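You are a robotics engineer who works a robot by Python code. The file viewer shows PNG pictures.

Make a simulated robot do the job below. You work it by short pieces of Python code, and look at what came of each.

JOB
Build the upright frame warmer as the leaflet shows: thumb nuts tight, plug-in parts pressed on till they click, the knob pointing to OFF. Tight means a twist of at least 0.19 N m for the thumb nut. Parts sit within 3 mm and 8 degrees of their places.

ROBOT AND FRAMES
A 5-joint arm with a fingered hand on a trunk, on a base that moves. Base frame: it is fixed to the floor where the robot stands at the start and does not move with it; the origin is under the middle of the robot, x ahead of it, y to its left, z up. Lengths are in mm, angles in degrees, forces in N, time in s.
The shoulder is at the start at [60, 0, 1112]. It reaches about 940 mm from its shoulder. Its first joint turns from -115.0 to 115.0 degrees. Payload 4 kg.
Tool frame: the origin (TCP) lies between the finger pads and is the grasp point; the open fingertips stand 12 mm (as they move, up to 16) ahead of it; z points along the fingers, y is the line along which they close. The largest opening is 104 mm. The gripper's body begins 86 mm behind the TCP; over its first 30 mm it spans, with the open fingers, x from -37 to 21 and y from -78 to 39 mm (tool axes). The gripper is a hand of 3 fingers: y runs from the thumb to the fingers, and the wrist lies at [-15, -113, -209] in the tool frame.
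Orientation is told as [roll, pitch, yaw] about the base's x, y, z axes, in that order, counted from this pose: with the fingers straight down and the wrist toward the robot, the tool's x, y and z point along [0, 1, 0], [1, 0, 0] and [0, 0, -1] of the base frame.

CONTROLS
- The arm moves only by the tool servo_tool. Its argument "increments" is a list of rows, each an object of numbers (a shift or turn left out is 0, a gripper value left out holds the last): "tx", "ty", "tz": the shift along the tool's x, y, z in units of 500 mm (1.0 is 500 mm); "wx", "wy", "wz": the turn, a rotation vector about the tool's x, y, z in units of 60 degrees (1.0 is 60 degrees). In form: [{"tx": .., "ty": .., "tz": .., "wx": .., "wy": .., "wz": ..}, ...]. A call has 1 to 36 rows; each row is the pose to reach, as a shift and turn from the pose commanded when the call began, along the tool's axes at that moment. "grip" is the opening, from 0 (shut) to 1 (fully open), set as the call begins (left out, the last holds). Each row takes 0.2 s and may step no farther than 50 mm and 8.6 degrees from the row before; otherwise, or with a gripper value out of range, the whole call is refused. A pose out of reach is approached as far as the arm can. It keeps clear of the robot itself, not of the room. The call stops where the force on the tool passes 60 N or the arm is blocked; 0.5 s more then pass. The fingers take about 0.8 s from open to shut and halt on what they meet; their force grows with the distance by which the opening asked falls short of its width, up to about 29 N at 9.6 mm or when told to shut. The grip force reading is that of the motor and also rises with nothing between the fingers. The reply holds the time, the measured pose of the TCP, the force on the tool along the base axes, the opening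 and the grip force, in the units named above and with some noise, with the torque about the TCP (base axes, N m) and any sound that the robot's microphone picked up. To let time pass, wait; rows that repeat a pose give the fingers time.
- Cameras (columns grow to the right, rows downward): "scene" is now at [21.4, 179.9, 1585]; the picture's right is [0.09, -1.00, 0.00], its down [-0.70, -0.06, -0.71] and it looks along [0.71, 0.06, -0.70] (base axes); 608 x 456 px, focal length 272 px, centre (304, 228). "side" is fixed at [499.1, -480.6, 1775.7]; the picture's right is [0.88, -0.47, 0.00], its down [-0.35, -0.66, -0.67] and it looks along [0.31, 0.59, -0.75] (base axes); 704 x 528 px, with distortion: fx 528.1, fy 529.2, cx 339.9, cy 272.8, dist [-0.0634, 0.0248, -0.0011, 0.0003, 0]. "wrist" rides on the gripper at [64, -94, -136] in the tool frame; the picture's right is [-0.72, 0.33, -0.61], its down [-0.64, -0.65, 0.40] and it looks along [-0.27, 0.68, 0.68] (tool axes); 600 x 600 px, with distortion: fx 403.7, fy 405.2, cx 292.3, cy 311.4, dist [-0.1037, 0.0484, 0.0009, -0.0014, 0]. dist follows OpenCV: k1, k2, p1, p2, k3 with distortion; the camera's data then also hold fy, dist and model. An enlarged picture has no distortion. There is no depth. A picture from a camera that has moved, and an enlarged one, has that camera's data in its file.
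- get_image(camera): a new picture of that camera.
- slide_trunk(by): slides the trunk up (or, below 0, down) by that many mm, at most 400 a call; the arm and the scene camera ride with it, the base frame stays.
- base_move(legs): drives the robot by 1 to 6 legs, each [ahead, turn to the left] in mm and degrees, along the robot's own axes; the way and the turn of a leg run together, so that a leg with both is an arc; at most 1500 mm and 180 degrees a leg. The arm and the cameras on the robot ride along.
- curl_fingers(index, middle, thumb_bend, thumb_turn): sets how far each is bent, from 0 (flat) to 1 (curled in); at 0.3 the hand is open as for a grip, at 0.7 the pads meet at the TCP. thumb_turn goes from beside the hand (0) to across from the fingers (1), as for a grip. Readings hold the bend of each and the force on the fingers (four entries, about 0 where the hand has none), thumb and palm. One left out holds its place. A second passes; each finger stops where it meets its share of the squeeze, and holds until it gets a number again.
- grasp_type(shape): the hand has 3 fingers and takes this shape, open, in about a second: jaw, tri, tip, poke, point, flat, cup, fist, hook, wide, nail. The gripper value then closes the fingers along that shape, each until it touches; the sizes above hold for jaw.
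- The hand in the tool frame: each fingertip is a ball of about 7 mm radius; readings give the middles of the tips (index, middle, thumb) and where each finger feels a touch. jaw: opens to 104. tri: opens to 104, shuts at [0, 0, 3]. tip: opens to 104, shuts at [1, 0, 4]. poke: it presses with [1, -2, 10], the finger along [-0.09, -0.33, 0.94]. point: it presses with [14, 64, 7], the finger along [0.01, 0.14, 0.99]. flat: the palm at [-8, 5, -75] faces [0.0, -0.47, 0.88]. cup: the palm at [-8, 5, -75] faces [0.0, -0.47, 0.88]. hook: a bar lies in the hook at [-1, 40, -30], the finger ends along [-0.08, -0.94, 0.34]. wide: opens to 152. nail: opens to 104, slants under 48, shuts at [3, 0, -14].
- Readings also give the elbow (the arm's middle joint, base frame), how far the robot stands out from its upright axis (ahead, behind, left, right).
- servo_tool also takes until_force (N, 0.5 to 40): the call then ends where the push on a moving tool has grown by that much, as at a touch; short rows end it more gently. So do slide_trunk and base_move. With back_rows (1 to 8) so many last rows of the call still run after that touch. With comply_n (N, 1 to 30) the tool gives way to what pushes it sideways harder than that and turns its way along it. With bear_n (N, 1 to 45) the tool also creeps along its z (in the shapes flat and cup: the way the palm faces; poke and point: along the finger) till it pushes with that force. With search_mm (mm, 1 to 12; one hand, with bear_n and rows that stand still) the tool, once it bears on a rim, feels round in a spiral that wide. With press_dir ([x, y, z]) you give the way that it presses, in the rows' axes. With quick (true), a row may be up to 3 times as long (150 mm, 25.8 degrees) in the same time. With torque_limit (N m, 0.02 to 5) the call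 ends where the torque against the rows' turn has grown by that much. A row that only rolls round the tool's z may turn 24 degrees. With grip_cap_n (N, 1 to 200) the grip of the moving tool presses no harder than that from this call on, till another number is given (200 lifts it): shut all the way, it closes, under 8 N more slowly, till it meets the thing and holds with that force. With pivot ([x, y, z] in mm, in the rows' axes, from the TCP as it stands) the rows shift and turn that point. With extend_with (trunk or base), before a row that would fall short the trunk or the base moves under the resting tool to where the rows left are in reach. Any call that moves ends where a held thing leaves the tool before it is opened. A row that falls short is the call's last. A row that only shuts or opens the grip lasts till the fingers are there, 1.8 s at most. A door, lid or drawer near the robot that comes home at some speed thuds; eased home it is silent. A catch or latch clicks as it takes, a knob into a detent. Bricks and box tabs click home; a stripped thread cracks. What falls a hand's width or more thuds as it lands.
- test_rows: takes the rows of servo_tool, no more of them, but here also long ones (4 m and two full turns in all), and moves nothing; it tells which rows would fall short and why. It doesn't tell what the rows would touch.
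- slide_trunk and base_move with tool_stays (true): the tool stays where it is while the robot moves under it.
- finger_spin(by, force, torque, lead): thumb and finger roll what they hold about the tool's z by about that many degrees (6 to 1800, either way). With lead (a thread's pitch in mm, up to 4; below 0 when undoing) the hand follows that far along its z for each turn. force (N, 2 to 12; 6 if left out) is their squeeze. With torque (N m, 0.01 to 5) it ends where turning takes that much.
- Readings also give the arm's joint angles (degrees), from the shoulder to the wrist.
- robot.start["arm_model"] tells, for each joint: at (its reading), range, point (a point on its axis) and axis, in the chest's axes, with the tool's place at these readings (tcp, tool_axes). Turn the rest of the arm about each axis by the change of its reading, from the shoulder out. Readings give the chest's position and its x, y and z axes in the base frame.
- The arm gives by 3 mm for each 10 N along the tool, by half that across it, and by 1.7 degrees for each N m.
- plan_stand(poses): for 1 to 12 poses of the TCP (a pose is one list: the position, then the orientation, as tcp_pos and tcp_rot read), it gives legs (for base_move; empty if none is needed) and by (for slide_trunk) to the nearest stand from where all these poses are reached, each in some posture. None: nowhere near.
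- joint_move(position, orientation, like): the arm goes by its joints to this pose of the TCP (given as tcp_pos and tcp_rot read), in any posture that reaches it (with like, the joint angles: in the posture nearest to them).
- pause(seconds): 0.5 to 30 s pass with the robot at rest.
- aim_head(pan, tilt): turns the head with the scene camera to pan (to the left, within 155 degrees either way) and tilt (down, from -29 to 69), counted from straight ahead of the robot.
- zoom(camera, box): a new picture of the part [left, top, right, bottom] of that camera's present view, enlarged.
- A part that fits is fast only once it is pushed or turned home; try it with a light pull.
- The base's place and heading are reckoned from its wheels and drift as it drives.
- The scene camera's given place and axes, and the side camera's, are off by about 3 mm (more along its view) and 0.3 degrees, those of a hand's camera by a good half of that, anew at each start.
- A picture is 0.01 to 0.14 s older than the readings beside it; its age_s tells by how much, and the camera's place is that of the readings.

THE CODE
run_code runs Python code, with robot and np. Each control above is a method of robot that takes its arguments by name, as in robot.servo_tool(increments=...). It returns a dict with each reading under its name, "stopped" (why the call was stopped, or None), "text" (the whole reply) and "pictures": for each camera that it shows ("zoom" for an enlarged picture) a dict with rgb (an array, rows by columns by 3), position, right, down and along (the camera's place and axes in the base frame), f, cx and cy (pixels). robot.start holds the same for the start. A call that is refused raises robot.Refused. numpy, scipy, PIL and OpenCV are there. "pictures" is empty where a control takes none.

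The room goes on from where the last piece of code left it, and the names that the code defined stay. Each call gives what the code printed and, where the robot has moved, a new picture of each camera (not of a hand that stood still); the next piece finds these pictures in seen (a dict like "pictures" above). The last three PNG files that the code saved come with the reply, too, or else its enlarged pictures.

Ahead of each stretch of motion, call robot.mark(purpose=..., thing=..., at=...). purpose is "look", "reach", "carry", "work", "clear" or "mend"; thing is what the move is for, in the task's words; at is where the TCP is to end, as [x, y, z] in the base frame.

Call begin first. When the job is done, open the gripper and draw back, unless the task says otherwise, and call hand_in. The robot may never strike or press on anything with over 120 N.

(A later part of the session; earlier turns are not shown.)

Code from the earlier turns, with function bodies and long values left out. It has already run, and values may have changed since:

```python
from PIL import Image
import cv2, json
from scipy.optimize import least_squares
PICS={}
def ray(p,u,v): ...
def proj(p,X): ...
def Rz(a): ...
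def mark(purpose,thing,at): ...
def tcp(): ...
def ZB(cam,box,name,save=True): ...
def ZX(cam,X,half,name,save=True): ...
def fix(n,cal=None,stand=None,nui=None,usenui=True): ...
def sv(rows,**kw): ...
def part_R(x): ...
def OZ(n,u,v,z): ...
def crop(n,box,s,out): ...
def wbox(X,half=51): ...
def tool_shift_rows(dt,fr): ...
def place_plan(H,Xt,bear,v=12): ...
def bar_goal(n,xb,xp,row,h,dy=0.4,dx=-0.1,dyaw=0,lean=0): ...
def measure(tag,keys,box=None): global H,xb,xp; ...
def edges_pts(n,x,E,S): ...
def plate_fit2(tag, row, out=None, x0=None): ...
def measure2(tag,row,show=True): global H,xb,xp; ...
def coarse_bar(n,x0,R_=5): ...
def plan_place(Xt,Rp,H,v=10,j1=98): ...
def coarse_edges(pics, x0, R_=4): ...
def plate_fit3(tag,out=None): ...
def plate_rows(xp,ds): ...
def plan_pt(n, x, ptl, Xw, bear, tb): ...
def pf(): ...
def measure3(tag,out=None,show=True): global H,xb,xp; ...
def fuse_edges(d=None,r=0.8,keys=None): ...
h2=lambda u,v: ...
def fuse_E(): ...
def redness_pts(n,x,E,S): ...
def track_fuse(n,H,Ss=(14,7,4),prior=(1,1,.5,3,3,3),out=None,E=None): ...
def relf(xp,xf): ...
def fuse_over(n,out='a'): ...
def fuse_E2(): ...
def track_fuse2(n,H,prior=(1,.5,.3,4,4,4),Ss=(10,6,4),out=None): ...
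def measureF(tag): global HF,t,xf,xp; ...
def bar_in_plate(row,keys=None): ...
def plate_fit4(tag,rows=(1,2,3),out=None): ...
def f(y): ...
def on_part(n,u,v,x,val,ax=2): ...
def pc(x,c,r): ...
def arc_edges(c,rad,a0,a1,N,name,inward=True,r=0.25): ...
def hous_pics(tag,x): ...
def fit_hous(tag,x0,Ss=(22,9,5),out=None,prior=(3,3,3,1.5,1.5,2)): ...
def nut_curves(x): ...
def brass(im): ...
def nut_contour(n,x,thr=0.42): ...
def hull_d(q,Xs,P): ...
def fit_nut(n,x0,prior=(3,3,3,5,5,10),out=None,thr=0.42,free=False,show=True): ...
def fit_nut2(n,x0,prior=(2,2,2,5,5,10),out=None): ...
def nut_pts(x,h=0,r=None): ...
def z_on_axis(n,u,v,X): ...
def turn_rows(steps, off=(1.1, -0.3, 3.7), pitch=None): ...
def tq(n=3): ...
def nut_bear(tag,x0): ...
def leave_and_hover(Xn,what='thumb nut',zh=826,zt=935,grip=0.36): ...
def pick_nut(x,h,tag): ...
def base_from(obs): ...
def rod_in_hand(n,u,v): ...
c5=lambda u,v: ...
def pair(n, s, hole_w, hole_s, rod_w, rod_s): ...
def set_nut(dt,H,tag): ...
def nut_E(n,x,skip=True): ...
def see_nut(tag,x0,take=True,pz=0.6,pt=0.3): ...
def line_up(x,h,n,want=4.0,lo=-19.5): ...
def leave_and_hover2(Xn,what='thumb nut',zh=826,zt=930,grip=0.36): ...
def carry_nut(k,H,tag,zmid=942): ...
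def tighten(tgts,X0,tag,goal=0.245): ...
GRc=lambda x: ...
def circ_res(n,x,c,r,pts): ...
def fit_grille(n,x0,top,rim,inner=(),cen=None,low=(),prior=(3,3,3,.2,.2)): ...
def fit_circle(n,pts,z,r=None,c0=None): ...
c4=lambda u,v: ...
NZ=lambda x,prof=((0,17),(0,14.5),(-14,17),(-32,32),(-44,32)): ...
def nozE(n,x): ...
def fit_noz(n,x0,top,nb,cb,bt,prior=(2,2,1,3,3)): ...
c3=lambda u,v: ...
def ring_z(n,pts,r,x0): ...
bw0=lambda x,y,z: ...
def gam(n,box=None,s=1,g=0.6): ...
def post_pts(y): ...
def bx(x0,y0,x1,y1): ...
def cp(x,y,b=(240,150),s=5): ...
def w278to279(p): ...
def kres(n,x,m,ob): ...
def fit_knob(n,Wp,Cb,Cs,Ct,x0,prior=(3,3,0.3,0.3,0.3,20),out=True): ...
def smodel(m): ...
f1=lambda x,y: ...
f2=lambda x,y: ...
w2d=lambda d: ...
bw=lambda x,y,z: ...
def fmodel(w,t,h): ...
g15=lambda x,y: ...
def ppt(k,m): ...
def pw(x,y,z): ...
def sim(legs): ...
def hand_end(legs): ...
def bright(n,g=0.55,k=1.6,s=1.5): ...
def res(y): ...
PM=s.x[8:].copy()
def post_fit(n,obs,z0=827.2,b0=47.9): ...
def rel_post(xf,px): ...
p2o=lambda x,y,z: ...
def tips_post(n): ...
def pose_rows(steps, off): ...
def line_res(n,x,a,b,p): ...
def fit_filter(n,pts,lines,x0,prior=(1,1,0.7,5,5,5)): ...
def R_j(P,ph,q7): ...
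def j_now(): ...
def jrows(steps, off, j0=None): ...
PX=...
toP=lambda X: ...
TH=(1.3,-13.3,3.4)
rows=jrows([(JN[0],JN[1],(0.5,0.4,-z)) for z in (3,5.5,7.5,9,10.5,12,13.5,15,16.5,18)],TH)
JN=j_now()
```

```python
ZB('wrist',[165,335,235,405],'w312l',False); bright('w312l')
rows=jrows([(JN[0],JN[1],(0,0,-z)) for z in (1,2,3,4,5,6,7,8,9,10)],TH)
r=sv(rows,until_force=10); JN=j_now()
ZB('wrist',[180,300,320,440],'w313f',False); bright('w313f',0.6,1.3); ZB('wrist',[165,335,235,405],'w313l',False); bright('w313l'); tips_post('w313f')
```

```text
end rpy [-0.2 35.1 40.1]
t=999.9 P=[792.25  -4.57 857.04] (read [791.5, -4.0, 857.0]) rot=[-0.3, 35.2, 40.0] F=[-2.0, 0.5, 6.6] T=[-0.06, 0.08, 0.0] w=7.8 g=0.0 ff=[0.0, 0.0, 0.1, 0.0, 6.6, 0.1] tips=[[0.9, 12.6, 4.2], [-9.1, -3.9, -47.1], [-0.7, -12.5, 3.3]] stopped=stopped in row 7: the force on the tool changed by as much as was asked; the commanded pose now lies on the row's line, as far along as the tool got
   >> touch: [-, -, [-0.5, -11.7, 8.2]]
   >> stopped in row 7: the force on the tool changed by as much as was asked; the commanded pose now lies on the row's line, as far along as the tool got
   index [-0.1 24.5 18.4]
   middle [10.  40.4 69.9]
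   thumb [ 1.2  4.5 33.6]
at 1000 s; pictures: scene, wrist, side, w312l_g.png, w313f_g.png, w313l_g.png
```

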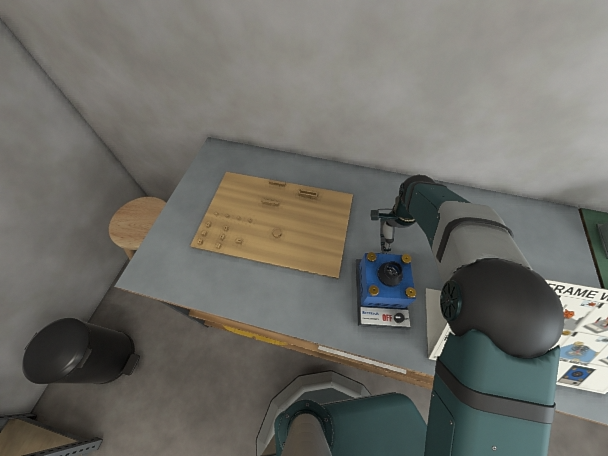

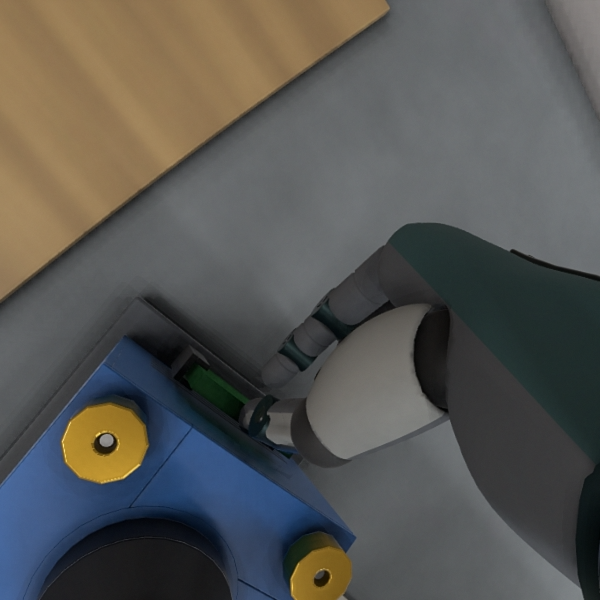

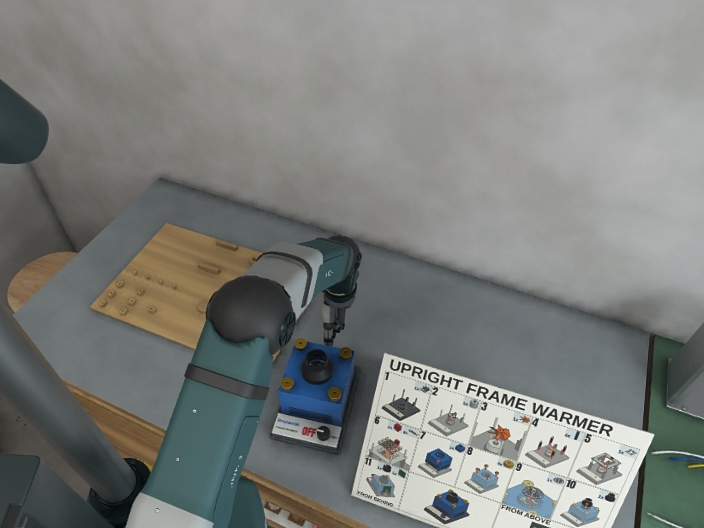

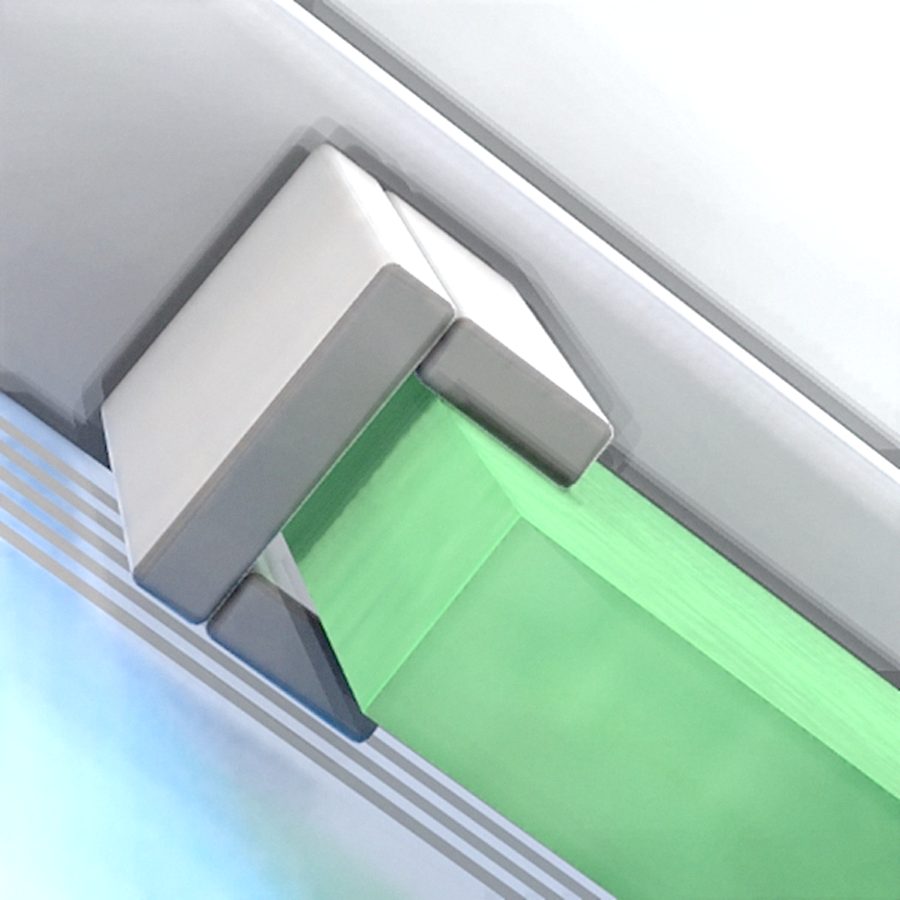

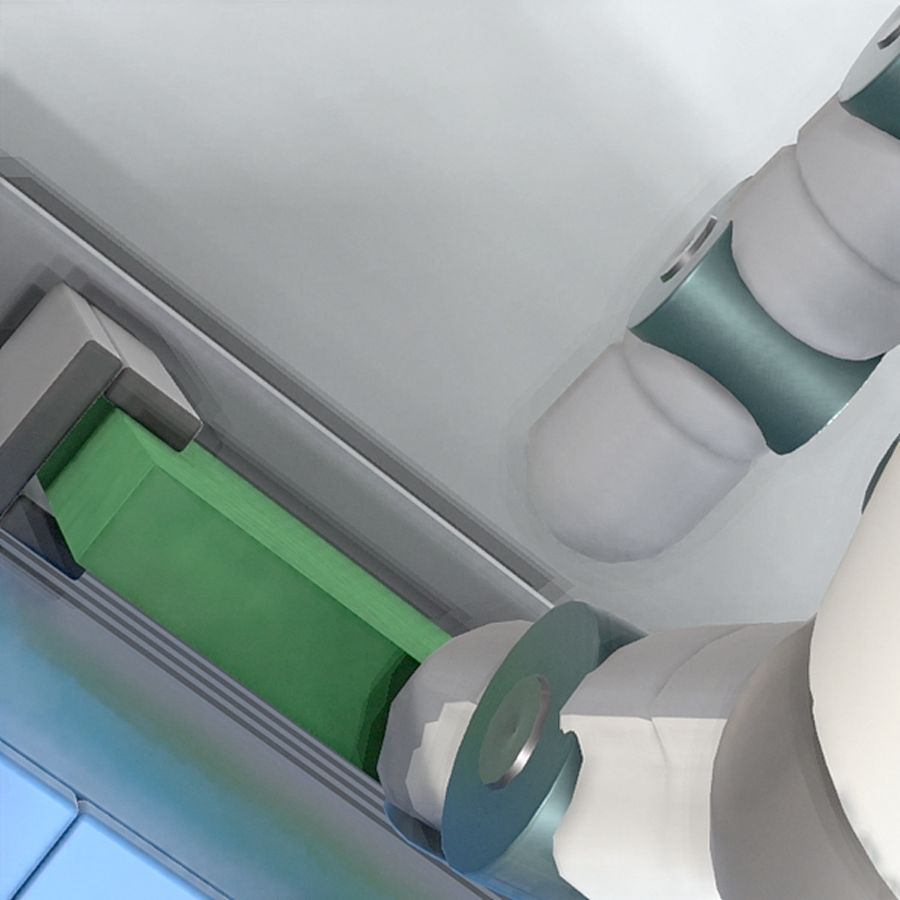

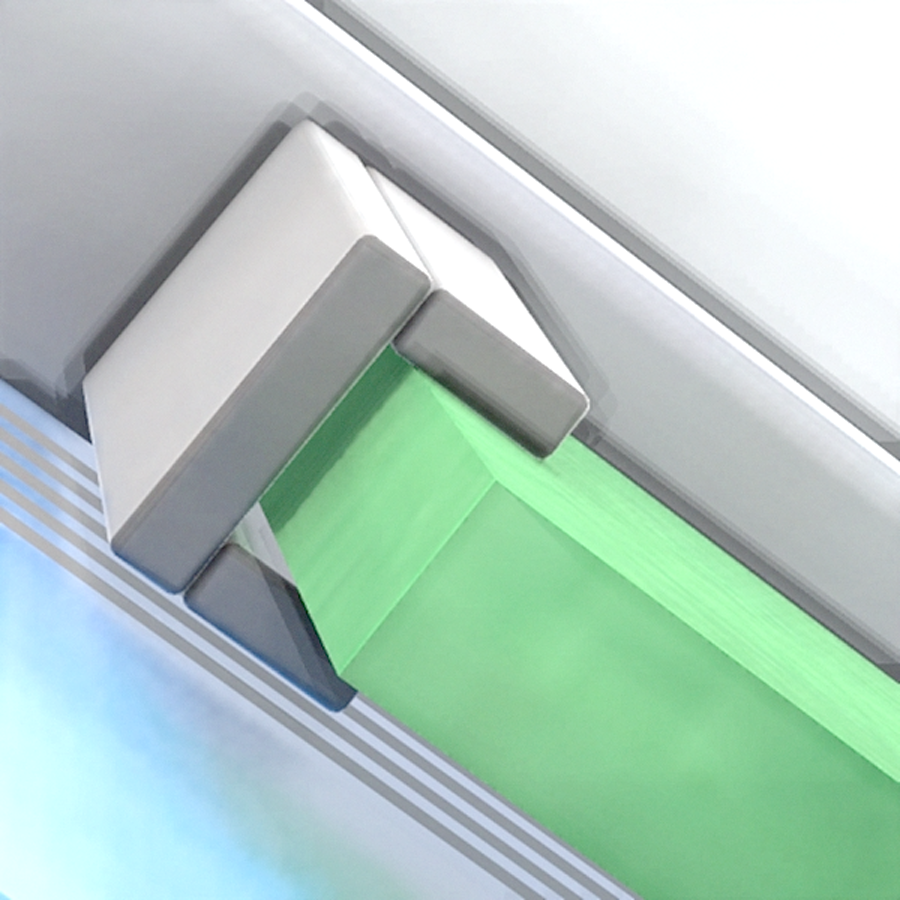

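```python
def post_loc(n,obs):
    return post_fit(n,obs,b0=48.0)
DAT={'w312l':([((-1,'o','B',1),392,260),((-1,'i','B',1),458,313),((-1,'i','b',1),416,372),((-1,'f','B',1),616,431),((-1,'f','b',1),568,490),((-1,'o','F',1),131,576),((-1,'i','F',1),204,628),((-1,'f','F',1),363,746),((-1,'i','f',1),254,568),((-1,'o','B',0),324,141),((-1,'o','F',0),101,410)],(520,517),(363,715),[(600,462),(898,688)],(898,797),(283,534)),
'w313l':([((-1,'o','B',1),368,232),((-1,'i','B',1),435,284),((-1,'i','b',1),393,344),((-1,'f','B',1),592,403),((-1,'f','b',1),545,461),((-1,'o','F',1),109,548),((-1,'i','F',1),181,598),((-1,'f','F',1),340,716),((-1,'i','f',1),231,540),((-1,'o','B',0),305,118),((-1,'o','F',0),82,385)],(496,482),(339,679),[(575,437),(898,683)],(898,780),(259,503))}
for n,(ob,tb,tf,bot,tr,fe) in DAT.items():
    px=post_loc(n,ob); tp=lambda X:(Rz(90-px[5])@(X-px[:3])).round(2); print('camera',tp(fix(n)['position']))
    for z in (22,24,26,28): print(z,'TBL',tp(OZ(n,*g15(*tb),px[2]+z))[:2],'TFL',tp(OZ(n,*g15(*tf),px[2]+z))[:2],'bottom rear edge y',[float(tp(OZ(n,*g15(*b),px[2]+z-58))[1]) for b in bot])
```

```text
posts [761.2   72.17 827.41  47.99] [-0.2  0.1  1.8  0.4 -1.2  0.7 -0.2 -0.3 -0.1 -0.1  0.2  0.2  0.1  0.5 -0.2 -0.9  0.   0.2 -0.3 -0.3  0.  -0.7  0.3 -0. ]
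camera [-64.06  20.53 194.01]
22 TBL [-26.72   4.72] TFL [-26.64  -3.47] bottom rear edge y [3.43, 3.41]
24 TBL [-27.15   4.91] TFL [-27.08  -3.19] bottom rear edge y [3.58, 3.55]
26 TBL [-27.59   5.09] TFL [-27.51  -2.91] bottom rear edge y [3.73, 3.7]
28 TBL [-28.02   5.28] TFL [-27.95  -2.63] bottom rear edge y [3.88, 3.85]
posts [761.42  73.73 827.71  48.01] [-0.   0.3  1.5  0.9 -1.4  0.6 -0.1 -0.4 -0.4  0.1  0.1 -0.3  0.3  0.8 -0.1 -0.8  0.1 -0.3 -0.4 -0.4  0.4 -0.4  0.7  0. ]
camera [-62.77  20.47 195.2 ]
22 TBL [-26.69   4.86] TFL [-26.63  -3.35] bottom rear edge y [3.31, 3.22]
24 TBL [-27.11   5.04] TFL [-27.05  -3.08] bottom rear edge y [3.46, 3.37]
26 TBL [-27.53   5.22] TFL [-27.47  -2.8 ] bottom rear edge y [3.61, 3.52]
28 TBL [-27.94   5.4 ] TFL [-27.88  -2.53] bottom rear edge y [3.76, 3.67]
at 1000 s; pictures: none, as the robot has not moved
```

```python
px8=post_fit('w308f',[((-1,'o','B',1),257,260),((-1,'i','B',1),279,277),((-1,'o','F',1),179,352),((-1,'i','F',1),200,369),((-1,'f','F',1),248,405),((-1,'o','B',0),246,228),((-1,'o','F',0),174,310)],b0=48.0)
tp8=lambda X:(Rz(90-px8[5])@(X-px8[:3]))
# the housing's seam corner, seen by both cameras, ties the two views together
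for zh in (880.7,):
    seam_w=tp8(OZ('w308f',*g15(239,520),zh)); seam_s=OZ('s308',154,339,zh); print(seam_w)
    for k,pw_,ps_ in (('TBL',(392,260),(182,177)),('TFL',(347,323),(167,212))):
        for z in (49,51,53,55,57):
            a=tp8(OZ('w308f',*g15(*pw_),px8[2]+z)); b=Rz(90-48)@(OZ('s308',*ps_,px8[2]+z)-seam_s)+seam_w; print(k,z,a[:2].round(2),b[:2].round(2))
crop('s292f',(205,145,515,445),3,'kc'); crop('c292f',(155,125,450,345),3,'kd')
```

```text
posts [762.16  74.26 827.07  47.88] [ 0.4 -0.1  0.1 -0.4  0.1  0.9  0.5  0.5  0.4  0.1 -1.5 -0.5 -0.  -0.7 -0.2 -0.4]
[-24.73  -9.31  53.63]
TBL 49 [-28.34  18.7 ] [-29.28  20.56]
TBL 51 [-28.73  18.75] [-28.83  19.21]
TBL 53 [-29.11  18.8 ] [-28.38  17.86]
TBL 55 [-29.5   18.85] [-27.93  16.5 ]
TBL 57 [-29.89  18.9 ] [-27.47  15.15]
TFL 49 [-27.82  11.13] [-29.71  14.38]
TFL 51 [-28.22  11.27] [-29.26  13.04]
TFL 53 [-28.61  11.4 ] [-28.81  11.71]
TFL 55 [-29.01  11.53] [-28.35  10.37]
TFL 57 [-29.4   11.67] [-27.9    9.03]
at 1000 s; pictures: kc.png, kd.png
```

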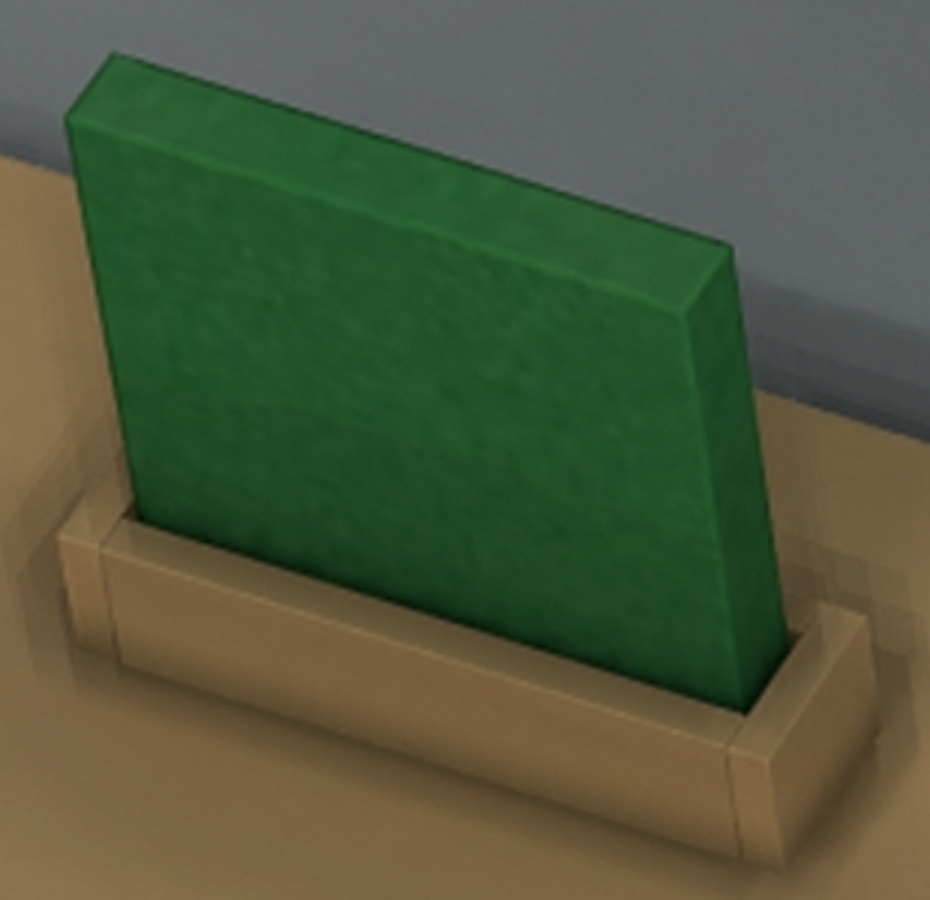

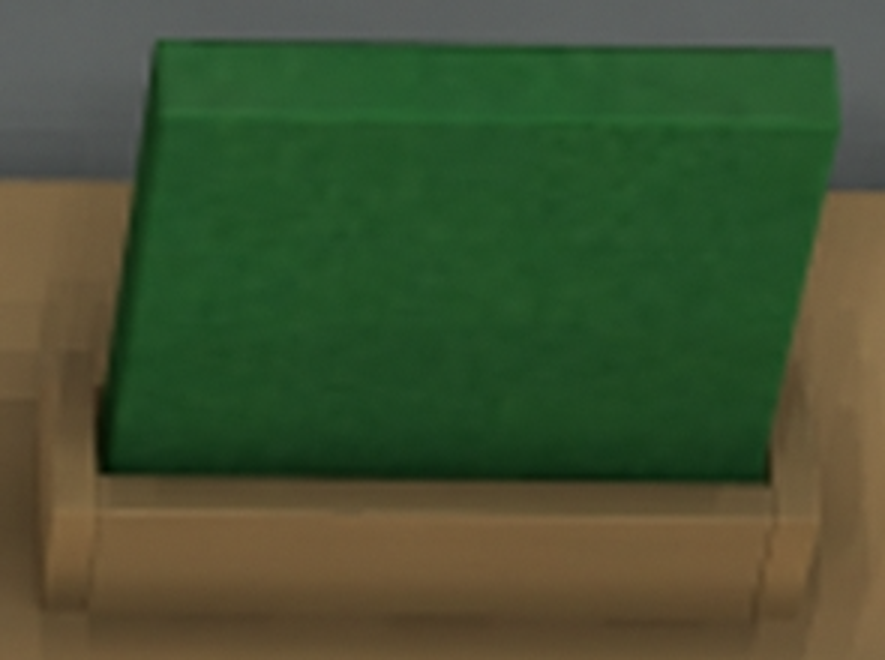

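```python
def zup(n,X,p):
    s=least_squares(lambda z:proj(fix(n),np.r_[X[:2],z[0]])-p,[X[2]]); return s.x[0],s.fun.round(1)
c3=lambda x,y:cp(x,y,b=(205,145),s=3)
A=OZ('s292f',*c3(780,870),786); zr,e=zup('s292f',A,c3(770,758)); print('rim',zr,e)
F=OZ('s292f',*c3(745,712),zr-0.4); print('top (front edge)',zup('s292f',F,c3(687,315)))
B=OZ('s292f',*c3(787,635),zr-0.6); print('top (back edge)',zup('s292f',B,c3(732,246)))
A=OZ('s292f',*c3(119,664),786); zr,e=zup('s292f',A,c3(103,549)); print('rim',zr,e)
F=OZ('s292f',*c3(139,521),zr-0.4); print('top (left)',zup('s292f',F,c3(66,118)))
c3=lambda x,y:cp(x,y,b=(155,125),s=3)
A=OZ('c292f',*c3(760,618),786); zr,e=zup('c292f',A,c3(774,518)); print('rim',zr,e)
F=OZ('c292f',*c3(768,482),zr-0.4); print('top',zup('c292f',F,c3(840,130)))
# the filter in the pinch, seen from the side in three more places
for n in ('s297f',): print(n)
```

```text
rim 799.4439402757641 [-2.   0.3]
top (front edge) (np.float64(845.456544368605), array([ 0.1, -0. ]))
top (back edge) (np.float64(844.311472834506), array([-0.,  0.]))
rim 799.7557894840114 [-1.8  0.3]
top (left) (np.float64(846.3233585501565), array([-0.4,  0.1]))
rim 799.5768166325195 [3.  0.7]
top (np.float64(845.0401312862468), array([2.9, 0.7]))
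s297f
at 1000 s; pictures: none, as the robot has not moved
```

```python
mark('clear','filter',tcp()+p2o(0,75,40))
r=sv(jrows([(JN[0],JN[1],d) for d in ((0,0.3,4),(0,1.5,10),(0,3,15))],TH)); JN=j_now()
ZB('wrist',[165,330,235,400],'w314l',False); bright('w314l')
r=sv(jrows([(JN[0]+a,JN[1],d) for a,d in ((1,(0,10,5)),(4,(0,32,13)),(7,(0,56,20)),(9,(0,70,24)),(10,(0,74,25)))],TH)); JN=j_now()
ZX('wrist',pw(0,0,-5),62,'w315f',False); bright('w315f',0.55,1.5); ZX('wrist',pw(-22,2,-5),40,'w315l',False); bright('w315l')
```

```text
end rpy [-0.2 35.2 40.1]
t=1000.9 P=[793.65  -3.19 869.04] (read [795.5, -4.2, 867.9]) rot=[-0.3, 35.0, 40.1] F=[-0.1, -0.7, 0.6] T=[0.0, 0.02, 0.03] w=8.2 g=0.1 ff=[0.0, 0.1, 0.1, 0.1, 0.0, 0.0] tips=[[0.9, 12.6, 4.2], [-9.1, -3.9, -47.1], [0.4, -13.2, 3.6]] stopped=None
end rpy [ 1.1 44.9 41.8]
t=1002.6 P=[842.24  41.6  890.26] (read [843.1, 42.1, 890.9]) rot=[1.0, 44.0, 41.6] F=[-0.5, -0.3, -0.6] T=[0.01, 0.0, 0.01] w=7.8 g=0.2 ff=[0.0, 0.1, 0.0, 0.1, 0.1, 0.0] tips=[[0.9, 12.6, 4.2], [-9.1, -3.9, -47.1], [0.2, -14.5, 2.3]] stopped=None
   >> out of reach, approached as far as the arm can: row 5 (row 5: the arm is stretched; short by 5.0 mm and 1.0 degrees)
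at 1003 s; pictures: scene, wrist, side, w314l_g.png, w315f_g.png, w315l_g.png
```

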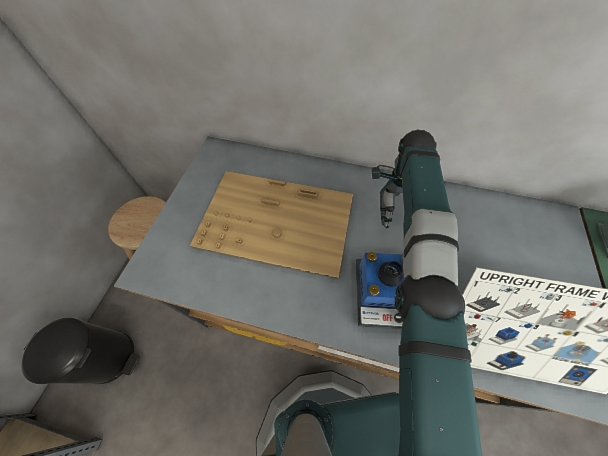

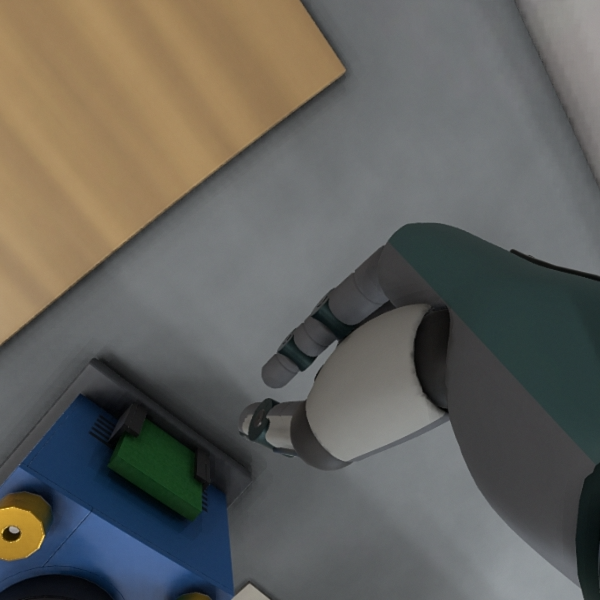

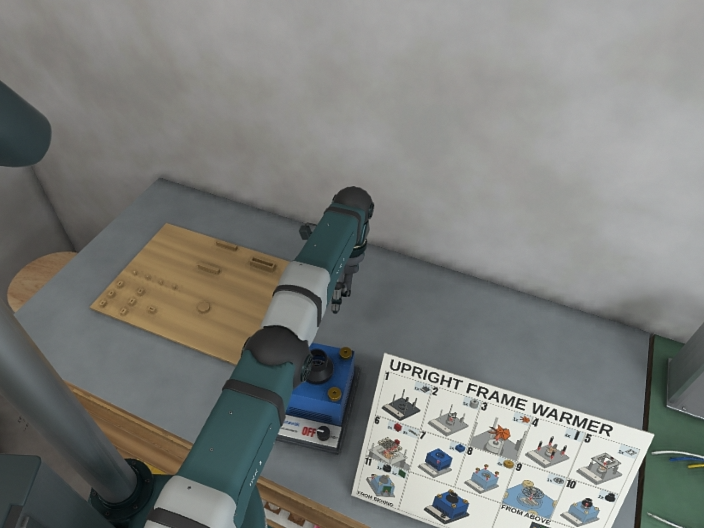

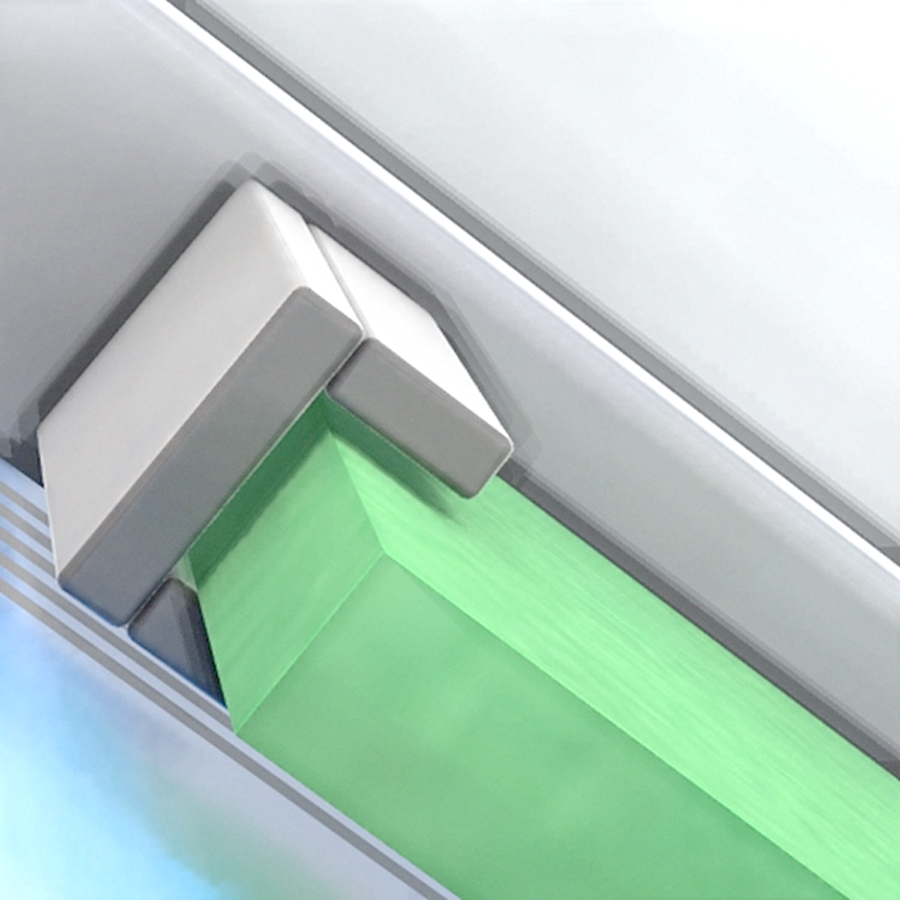

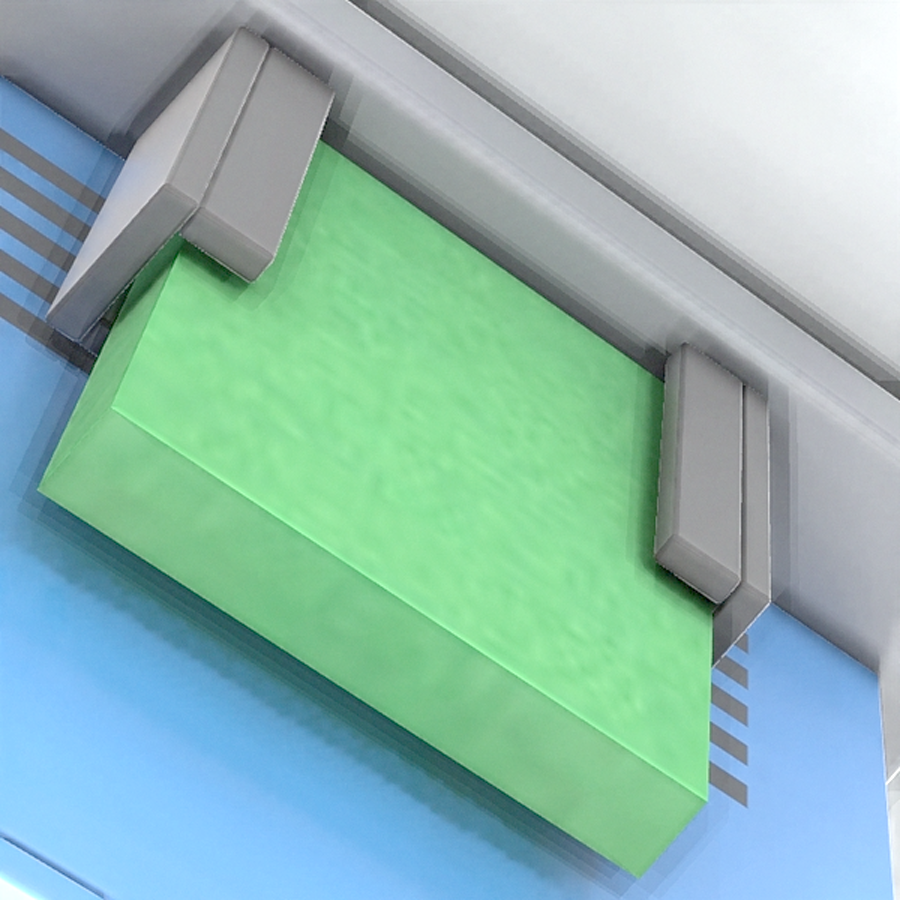

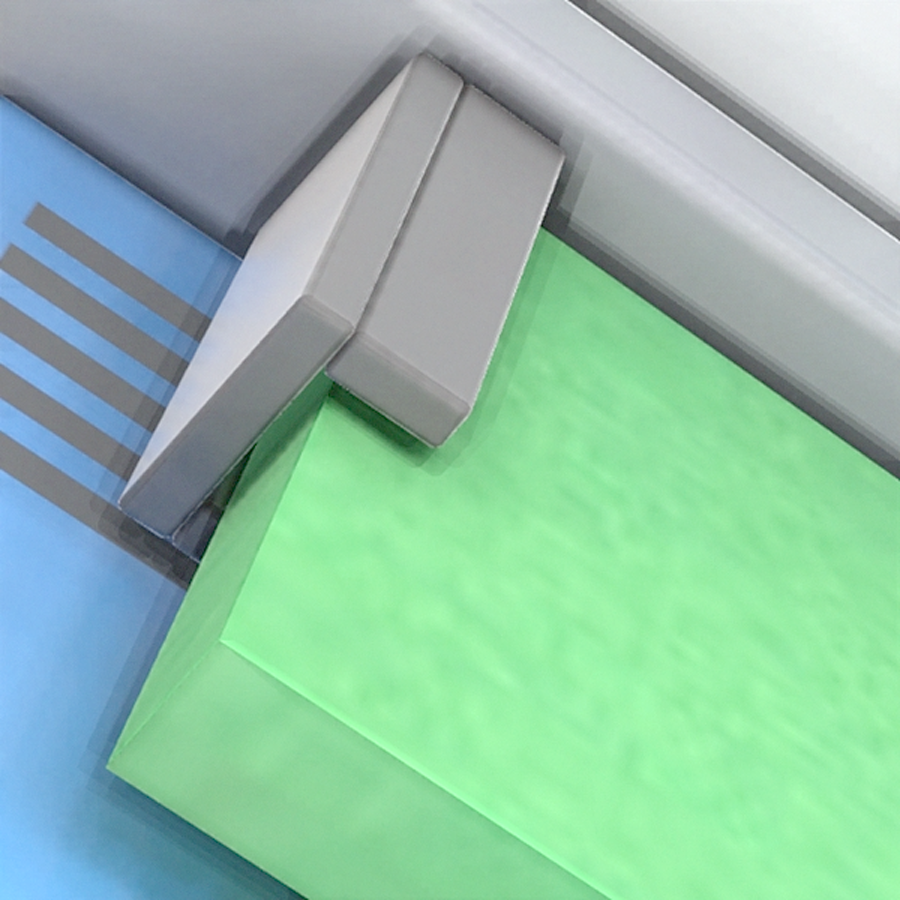

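```python
pa=post_fit('w314l',[((-1,'o','B',1),302,284),((-1,'i','B',1),365,333),((-1,'i','b',1),325,388),((-1,'f','B',1),516,446),((-1,'f','b',1),470,502),((-1,'o','F',1),56,583),((-1,'i','F',1),125,631),((-1,'i','f',1),173,575),((-1,'o','B',0),250,178),((-1,'o','F',0),37,431)],b0=48.0)
O2=[('w315l',(-1,'o','B',1),305,293),('w315l',(-1,'i','B',1),358,331),('w315l',(-1,'i','b',1),326,373),('w315l',(-1,'f','B',1),473,410),('w315l',(-1,'f','b',1),439,450),('w315l',(-1,'o','F',1),118,507),('w315l',(-1,'i','F',1),172,541),('w315l',(-1,'o','B',0),420,52),('w315l',(-1,'f','B',0),565,150),('w315l',(-1,'i','B',0),466,83),
('w315f',(1,'f','B',0),685,342),('w315f',(1,'o','B',0),768,397),('w315f',(1,'f','b',0),665,366),('w315f',(1,'f','b',1),653,559),('w315f',(1,'f','B',1),673,534),('w315f',(1,'i','B',1),742,582),('w315f',(1,'i','b',1),719,606),('w315f',(1,'o','B',1),772,601)]
s=least_squares(lambda y:np.concatenate([proj(fix(n),y[:3]+Rz(y[3]-90)@ppt(k,PM))-g15(u,v) for n,k,u,v in O2]),np.r_[PX[:3],48],loss='soft_l1'); pb=np.r_[s.x[:3],0,0,s.x[3]]; print(pb.round(2),np.sqrt(np.mean(s.fun**2)))
def pray(n,p,px):
    o,d=ray(fix(n),*g15(*p)); R=Rz(90-px[5]); return R@(o-px[:3]),R@d
def yz(r1,r2):
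    (o1,d1),(o2,d2)=r1,r2; t=np.linalg.solve(np.c_[d1[1:],-d2[1:]],(o2-o1)[1:]); return (o1+d1*t[0]).round(2),(o2+d2*t[1]).round(2)
print('camera',pray('w315l',(450,450),pb)[0])
print('TBL',*yz(pray('w314l',(385,552),pa),pray('w315l',(220,640),pb)))
print('TFL',*yz(pray('w314l',(236,736),pa),pray('w315l',(106,769),pb)))
print('foot',*yz(pray('w314l',(497,475),pa),pray('w315l',(541,226),pb)))
print('foot',*yz(pray('w314l',(898,779),pa),pray('w315l',(898,480),pb)))
print('floor at',-PM[5])
for k,p in (('TBL',(112,407)),('TBR',(709,799))):
    o,d=pray('w315f',p,pb); print(k,(o+d*(3.7-o[1])/d[1]).round(2))
o,d=pray('w315f',(660,378),pb); print('foot right',(o+d*(3.6-o[1])/d[1]).round(2))
```

```text
posts [761.11  74.07 827.48  48.09] [ 0.1  0.   1.8  0.8 -0.9  1.3 -0.5 -0.4 -0.2 -0.5  0.2 -0.7  0.1  0.1 -0.3 -0.4 -0.5 -0.4  0.   0.2  0.4  0.3]
[759.86  72.63 826.95   0.     0.    47.77] 1.1291565431957422
camera [-62.41 114.89 227.96]
TBL [-27.39   3.53  25.25] [-27.45   3.53  25.25]
TFL [-27.4   -4.48  25.39] [-27.44  -4.48  25.39]
foot [-14.37   3.52 -32.95] [-19.64   3.52 -32.95]
foot [ 10.23   3.45 -32.96] [  7.97   3.45 -32.96]
floor at -34.45009726615859
TBL [-27.45   3.7   25.47]
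TBR [28.72  3.7  25.11]
foot right [ 21.35   3.6  -33.13]
at 1003 s; pictures: none, as the robot has not moved
```

```python
pwb=lambda x,y,z: pb[:3]+Rz(pb[5]-90)@np.array([x,y,z],float)
ZX('wrist',pwb(21,4.5,-33),14,'w316r',False); bright('w316r',0.5,1.7); ZX('wrist',pwb(-21,4.5,-33),14,'w316l',False); bright('w316l',0.5,1.7)
ZX('wrist',pwb(24,4.5,-15),30,'w316p',False); bright('w316p',0.5,1.7)
```

```text
at 1003 s; pictures: w316r_g.png, w316l_g.png, w316p_g.png
```

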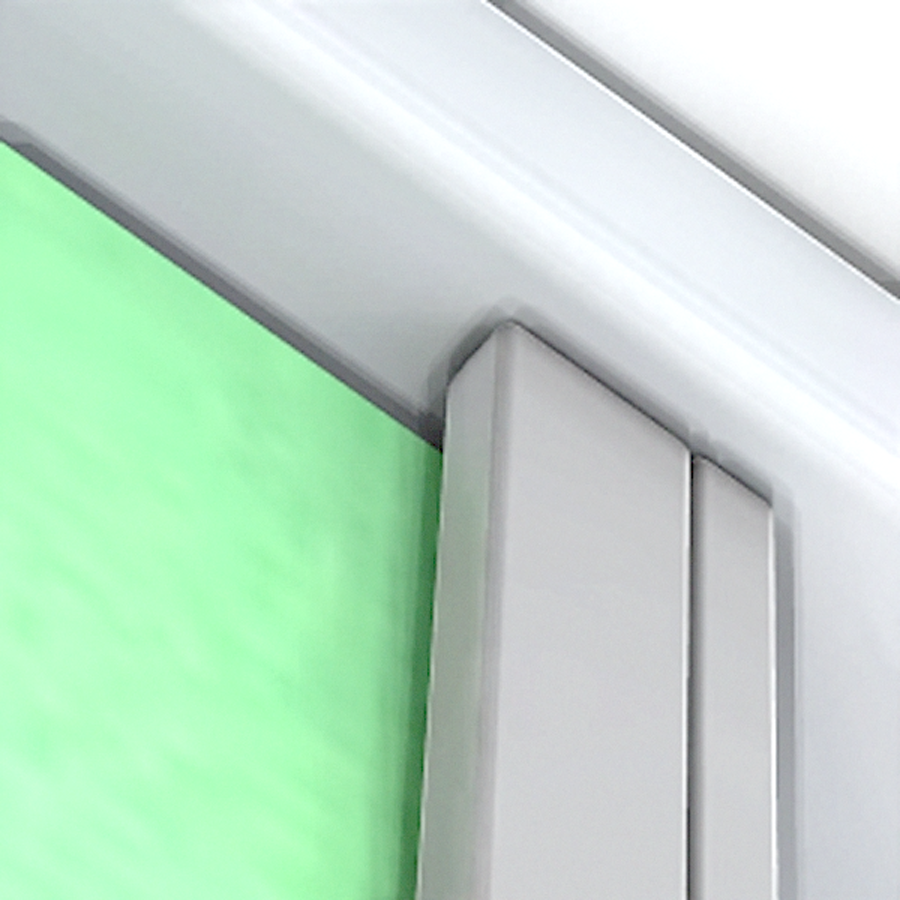

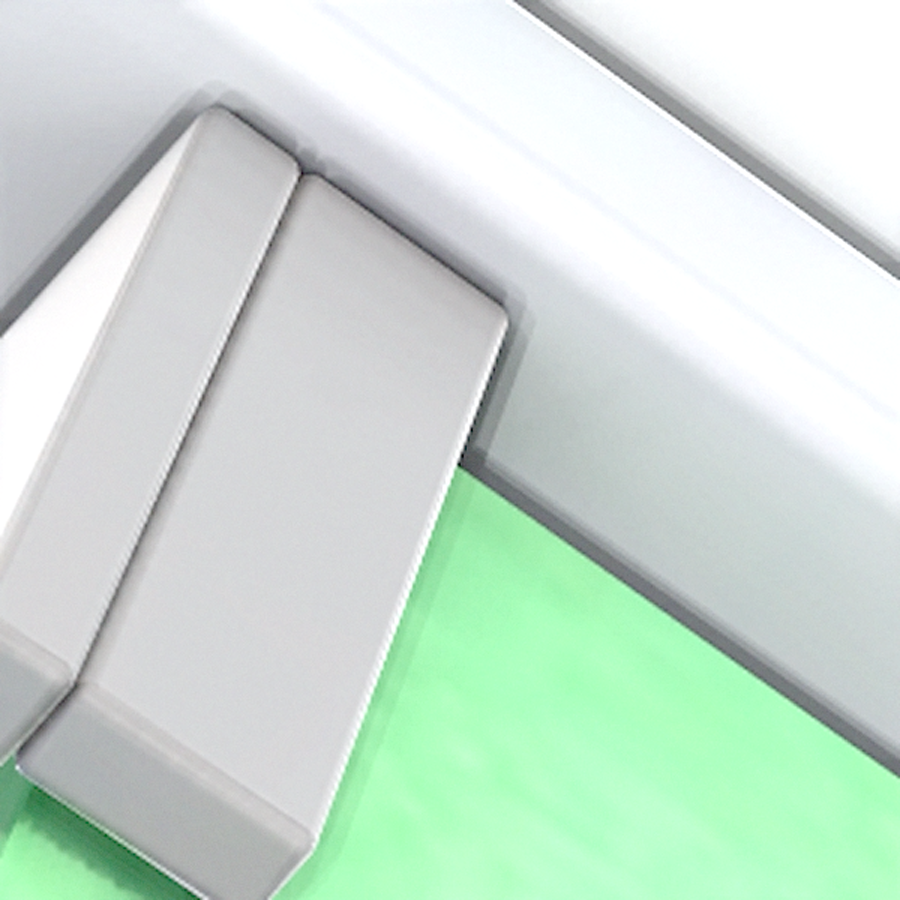

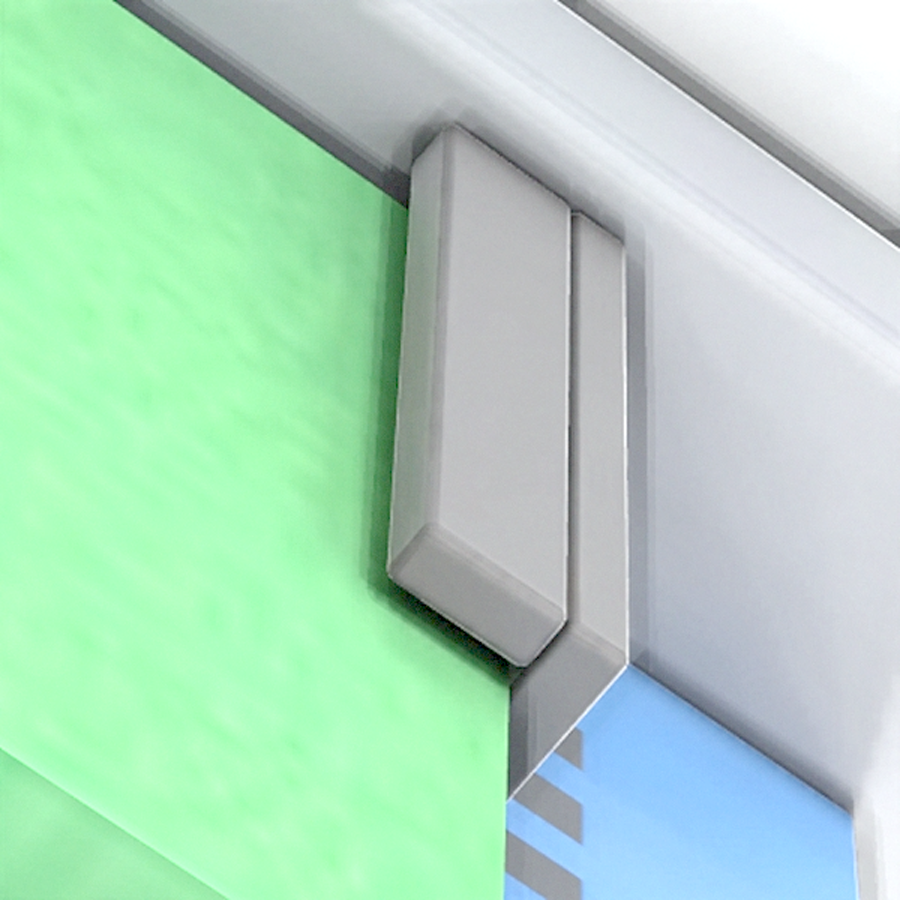

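```python
def atz(n,p,z,px=None):
    o,d=pray(n,p,pb if px is None else px); return (o+d*(z-o[2])/d[2]).round(2)
for nm,n,p in (('flange back foot','w316r',(540,337)),('web back foot','w316r',(760,496)),('flange inner foot','w316r',(447,384)),('filter foot','w316r',(441,450)),('filter foot','w316r',(2,142)),('flange back foot L','w316l',(480,286)),('web back foot L','w316l',(240,116)),('filter foot','w316l',(460,465)),('filter foot','w316l',(898,777))):
    print(nm,atz(n,p,-34.45))
for nm,p in (('web back foot',(285,203)),('flange back foot',(400,290)),('filter foot',(497,475)),('filter foot',(898,779))): print(nm,atz('w314l',p,-34.45,pa))
```

```text
flange back foot [ 22.3    7.58 -34.45]
web back foot [ 31.22   7.54 -34.45]
flange inner foot [ 21.05   4.71 -34.45]
filter foot [ 22.33   2.92 -34.45]
filter foot [  5.17   2.85 -34.45]
flange back foot L [-22.5    7.61 -34.45]
web back foot L [-31.21   7.57 -34.45]
filter foot [-19.36   2.9  -34.45]
filter foot [ -2.94   2.86 -34.45]
web back foot [-29.91   7.45 -34.45]
flange back foot [-23.19   7.47 -34.45]
filter foot [-14.07   3.4  -34.45]
filter foot [ 10.68   3.34 -34.45]
at 1003 s; pictures: none, as the robot has not moved
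```

```python
im=PICS['s297f']['rgb']; a=im[335:385,220:280]; b=im[370:420,410:470]
G=np.hstack([a,b]).astype(float); G=np.clip((G/255)**0.6*1.25,0,1)*255
Image.fromarray(cv2.resize(G.astype(np.uint8),None,fx=9,fy=9,interpolation=cv2.INTER_CUBIC)).save('kc.png')
pc2=np.array([762.72,74.54,827.32,0,0,47.81]); o,d=pray('w302r',(345,462),pc2); print('web inner foot',(o+d*(-4.57-o[1])/d[1]).round(2))
# the lowest edge in that side picture, against the filter's pose then
x297=np.array([760.48,416.32,867.93,-3.41,0.82,46.84]); q=fix('s297f'); off=np.array([-16.03,6.21])
for c in (0,0.8,1.2): print(c,[(proj(q,x297[:3]+part_R(x297)@np.array(p))+off).round(1) for p in ((-28.05+c,-4.05+c,-58.2-(1.6 if c else 0)),(28.05-c,-4.05+c,-58.2-(1.6 if c else 0)))])
```

```text
web inner foot [ 28.74  -4.57 -34.45]
0 [array([230.2, 361. ]), array([447.8, 406.5])]
0.8 [array([235.1, 364.3]), array([446.2, 408.4])]
1.2 [array([237.2, 363.5]), array([445.3, 407. ])]
at 1003 s; pictures: kc.png
```

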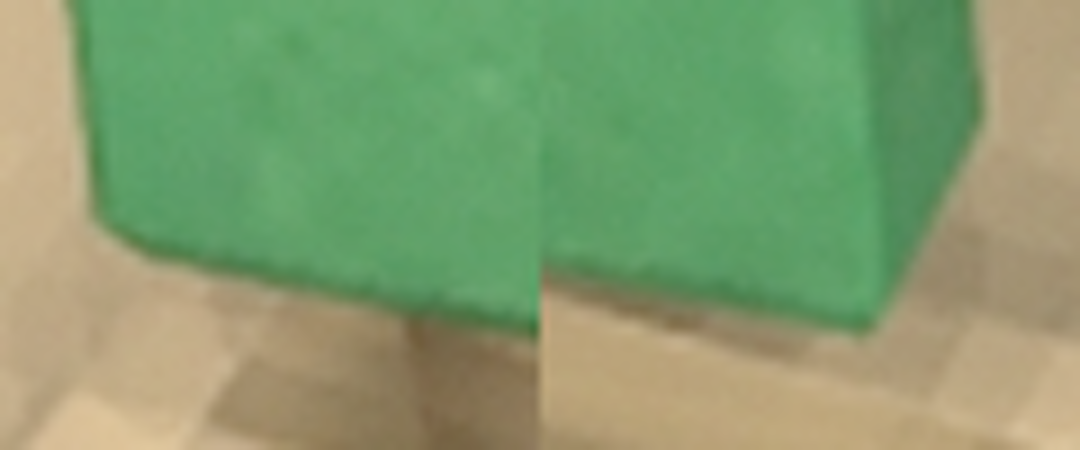

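```python
wp=[(42,(0,-6,14)),(38,(0,-18,44)),(33,(-2,-38,78)),(28,(-6,-66,108)),(23,(-12,-102,132)),(18,(-20,-143,148)),(14,(-28,-186,157)),(11,(-35,-222,161)),(10,(-38,-240,162))]
rows=jrows([(p,JN[1]*(1-i/8),d) for i,(p,d) in enumerate(wp)],(0,0,0))
t=robot.test_rows(increments=rows)['text']; print(t)
if t.startswith('every row'):
    mark('clear','frame warmer',tcp()+p2o(*wp[-1][1]))
    r=sv(rows,grip=1.0)
    ZX('side',bw(0,-10,850),75,'s317'); ZX('scene',bw(0,-10,850),50,'c317')
```

```text
end rpy [ 0.  10.  36.8]
every row is in reach
fingertips at the last pose, as now bent (base frame): [[648.0, -79.0, 1046.0], [648.0, -91.0, 1100.0], [627.0, -95.0, 1052.0]]
t=1004.8 P=[ 639.58  -86.38 1053.04] (read [639.8, -86.5, 1052.1]) rot=[-0.1, 9.8, 36.7] F=[-0.2, 0.2, -0.4] T=[0.03, 0.04, 0.01] w=97.8 g=0.1 ff=[0.0, 0.0, 0.0, 0.1, 0.0, 0.0] tips=[[0.3, 58.8, 1.9], [-9.1, -3.9, -47.1], [-0.3, -59.9, 1.5]] stopped=None
at 1005 s; pictures: scene, wrist, side, s317.png, c317.png
```

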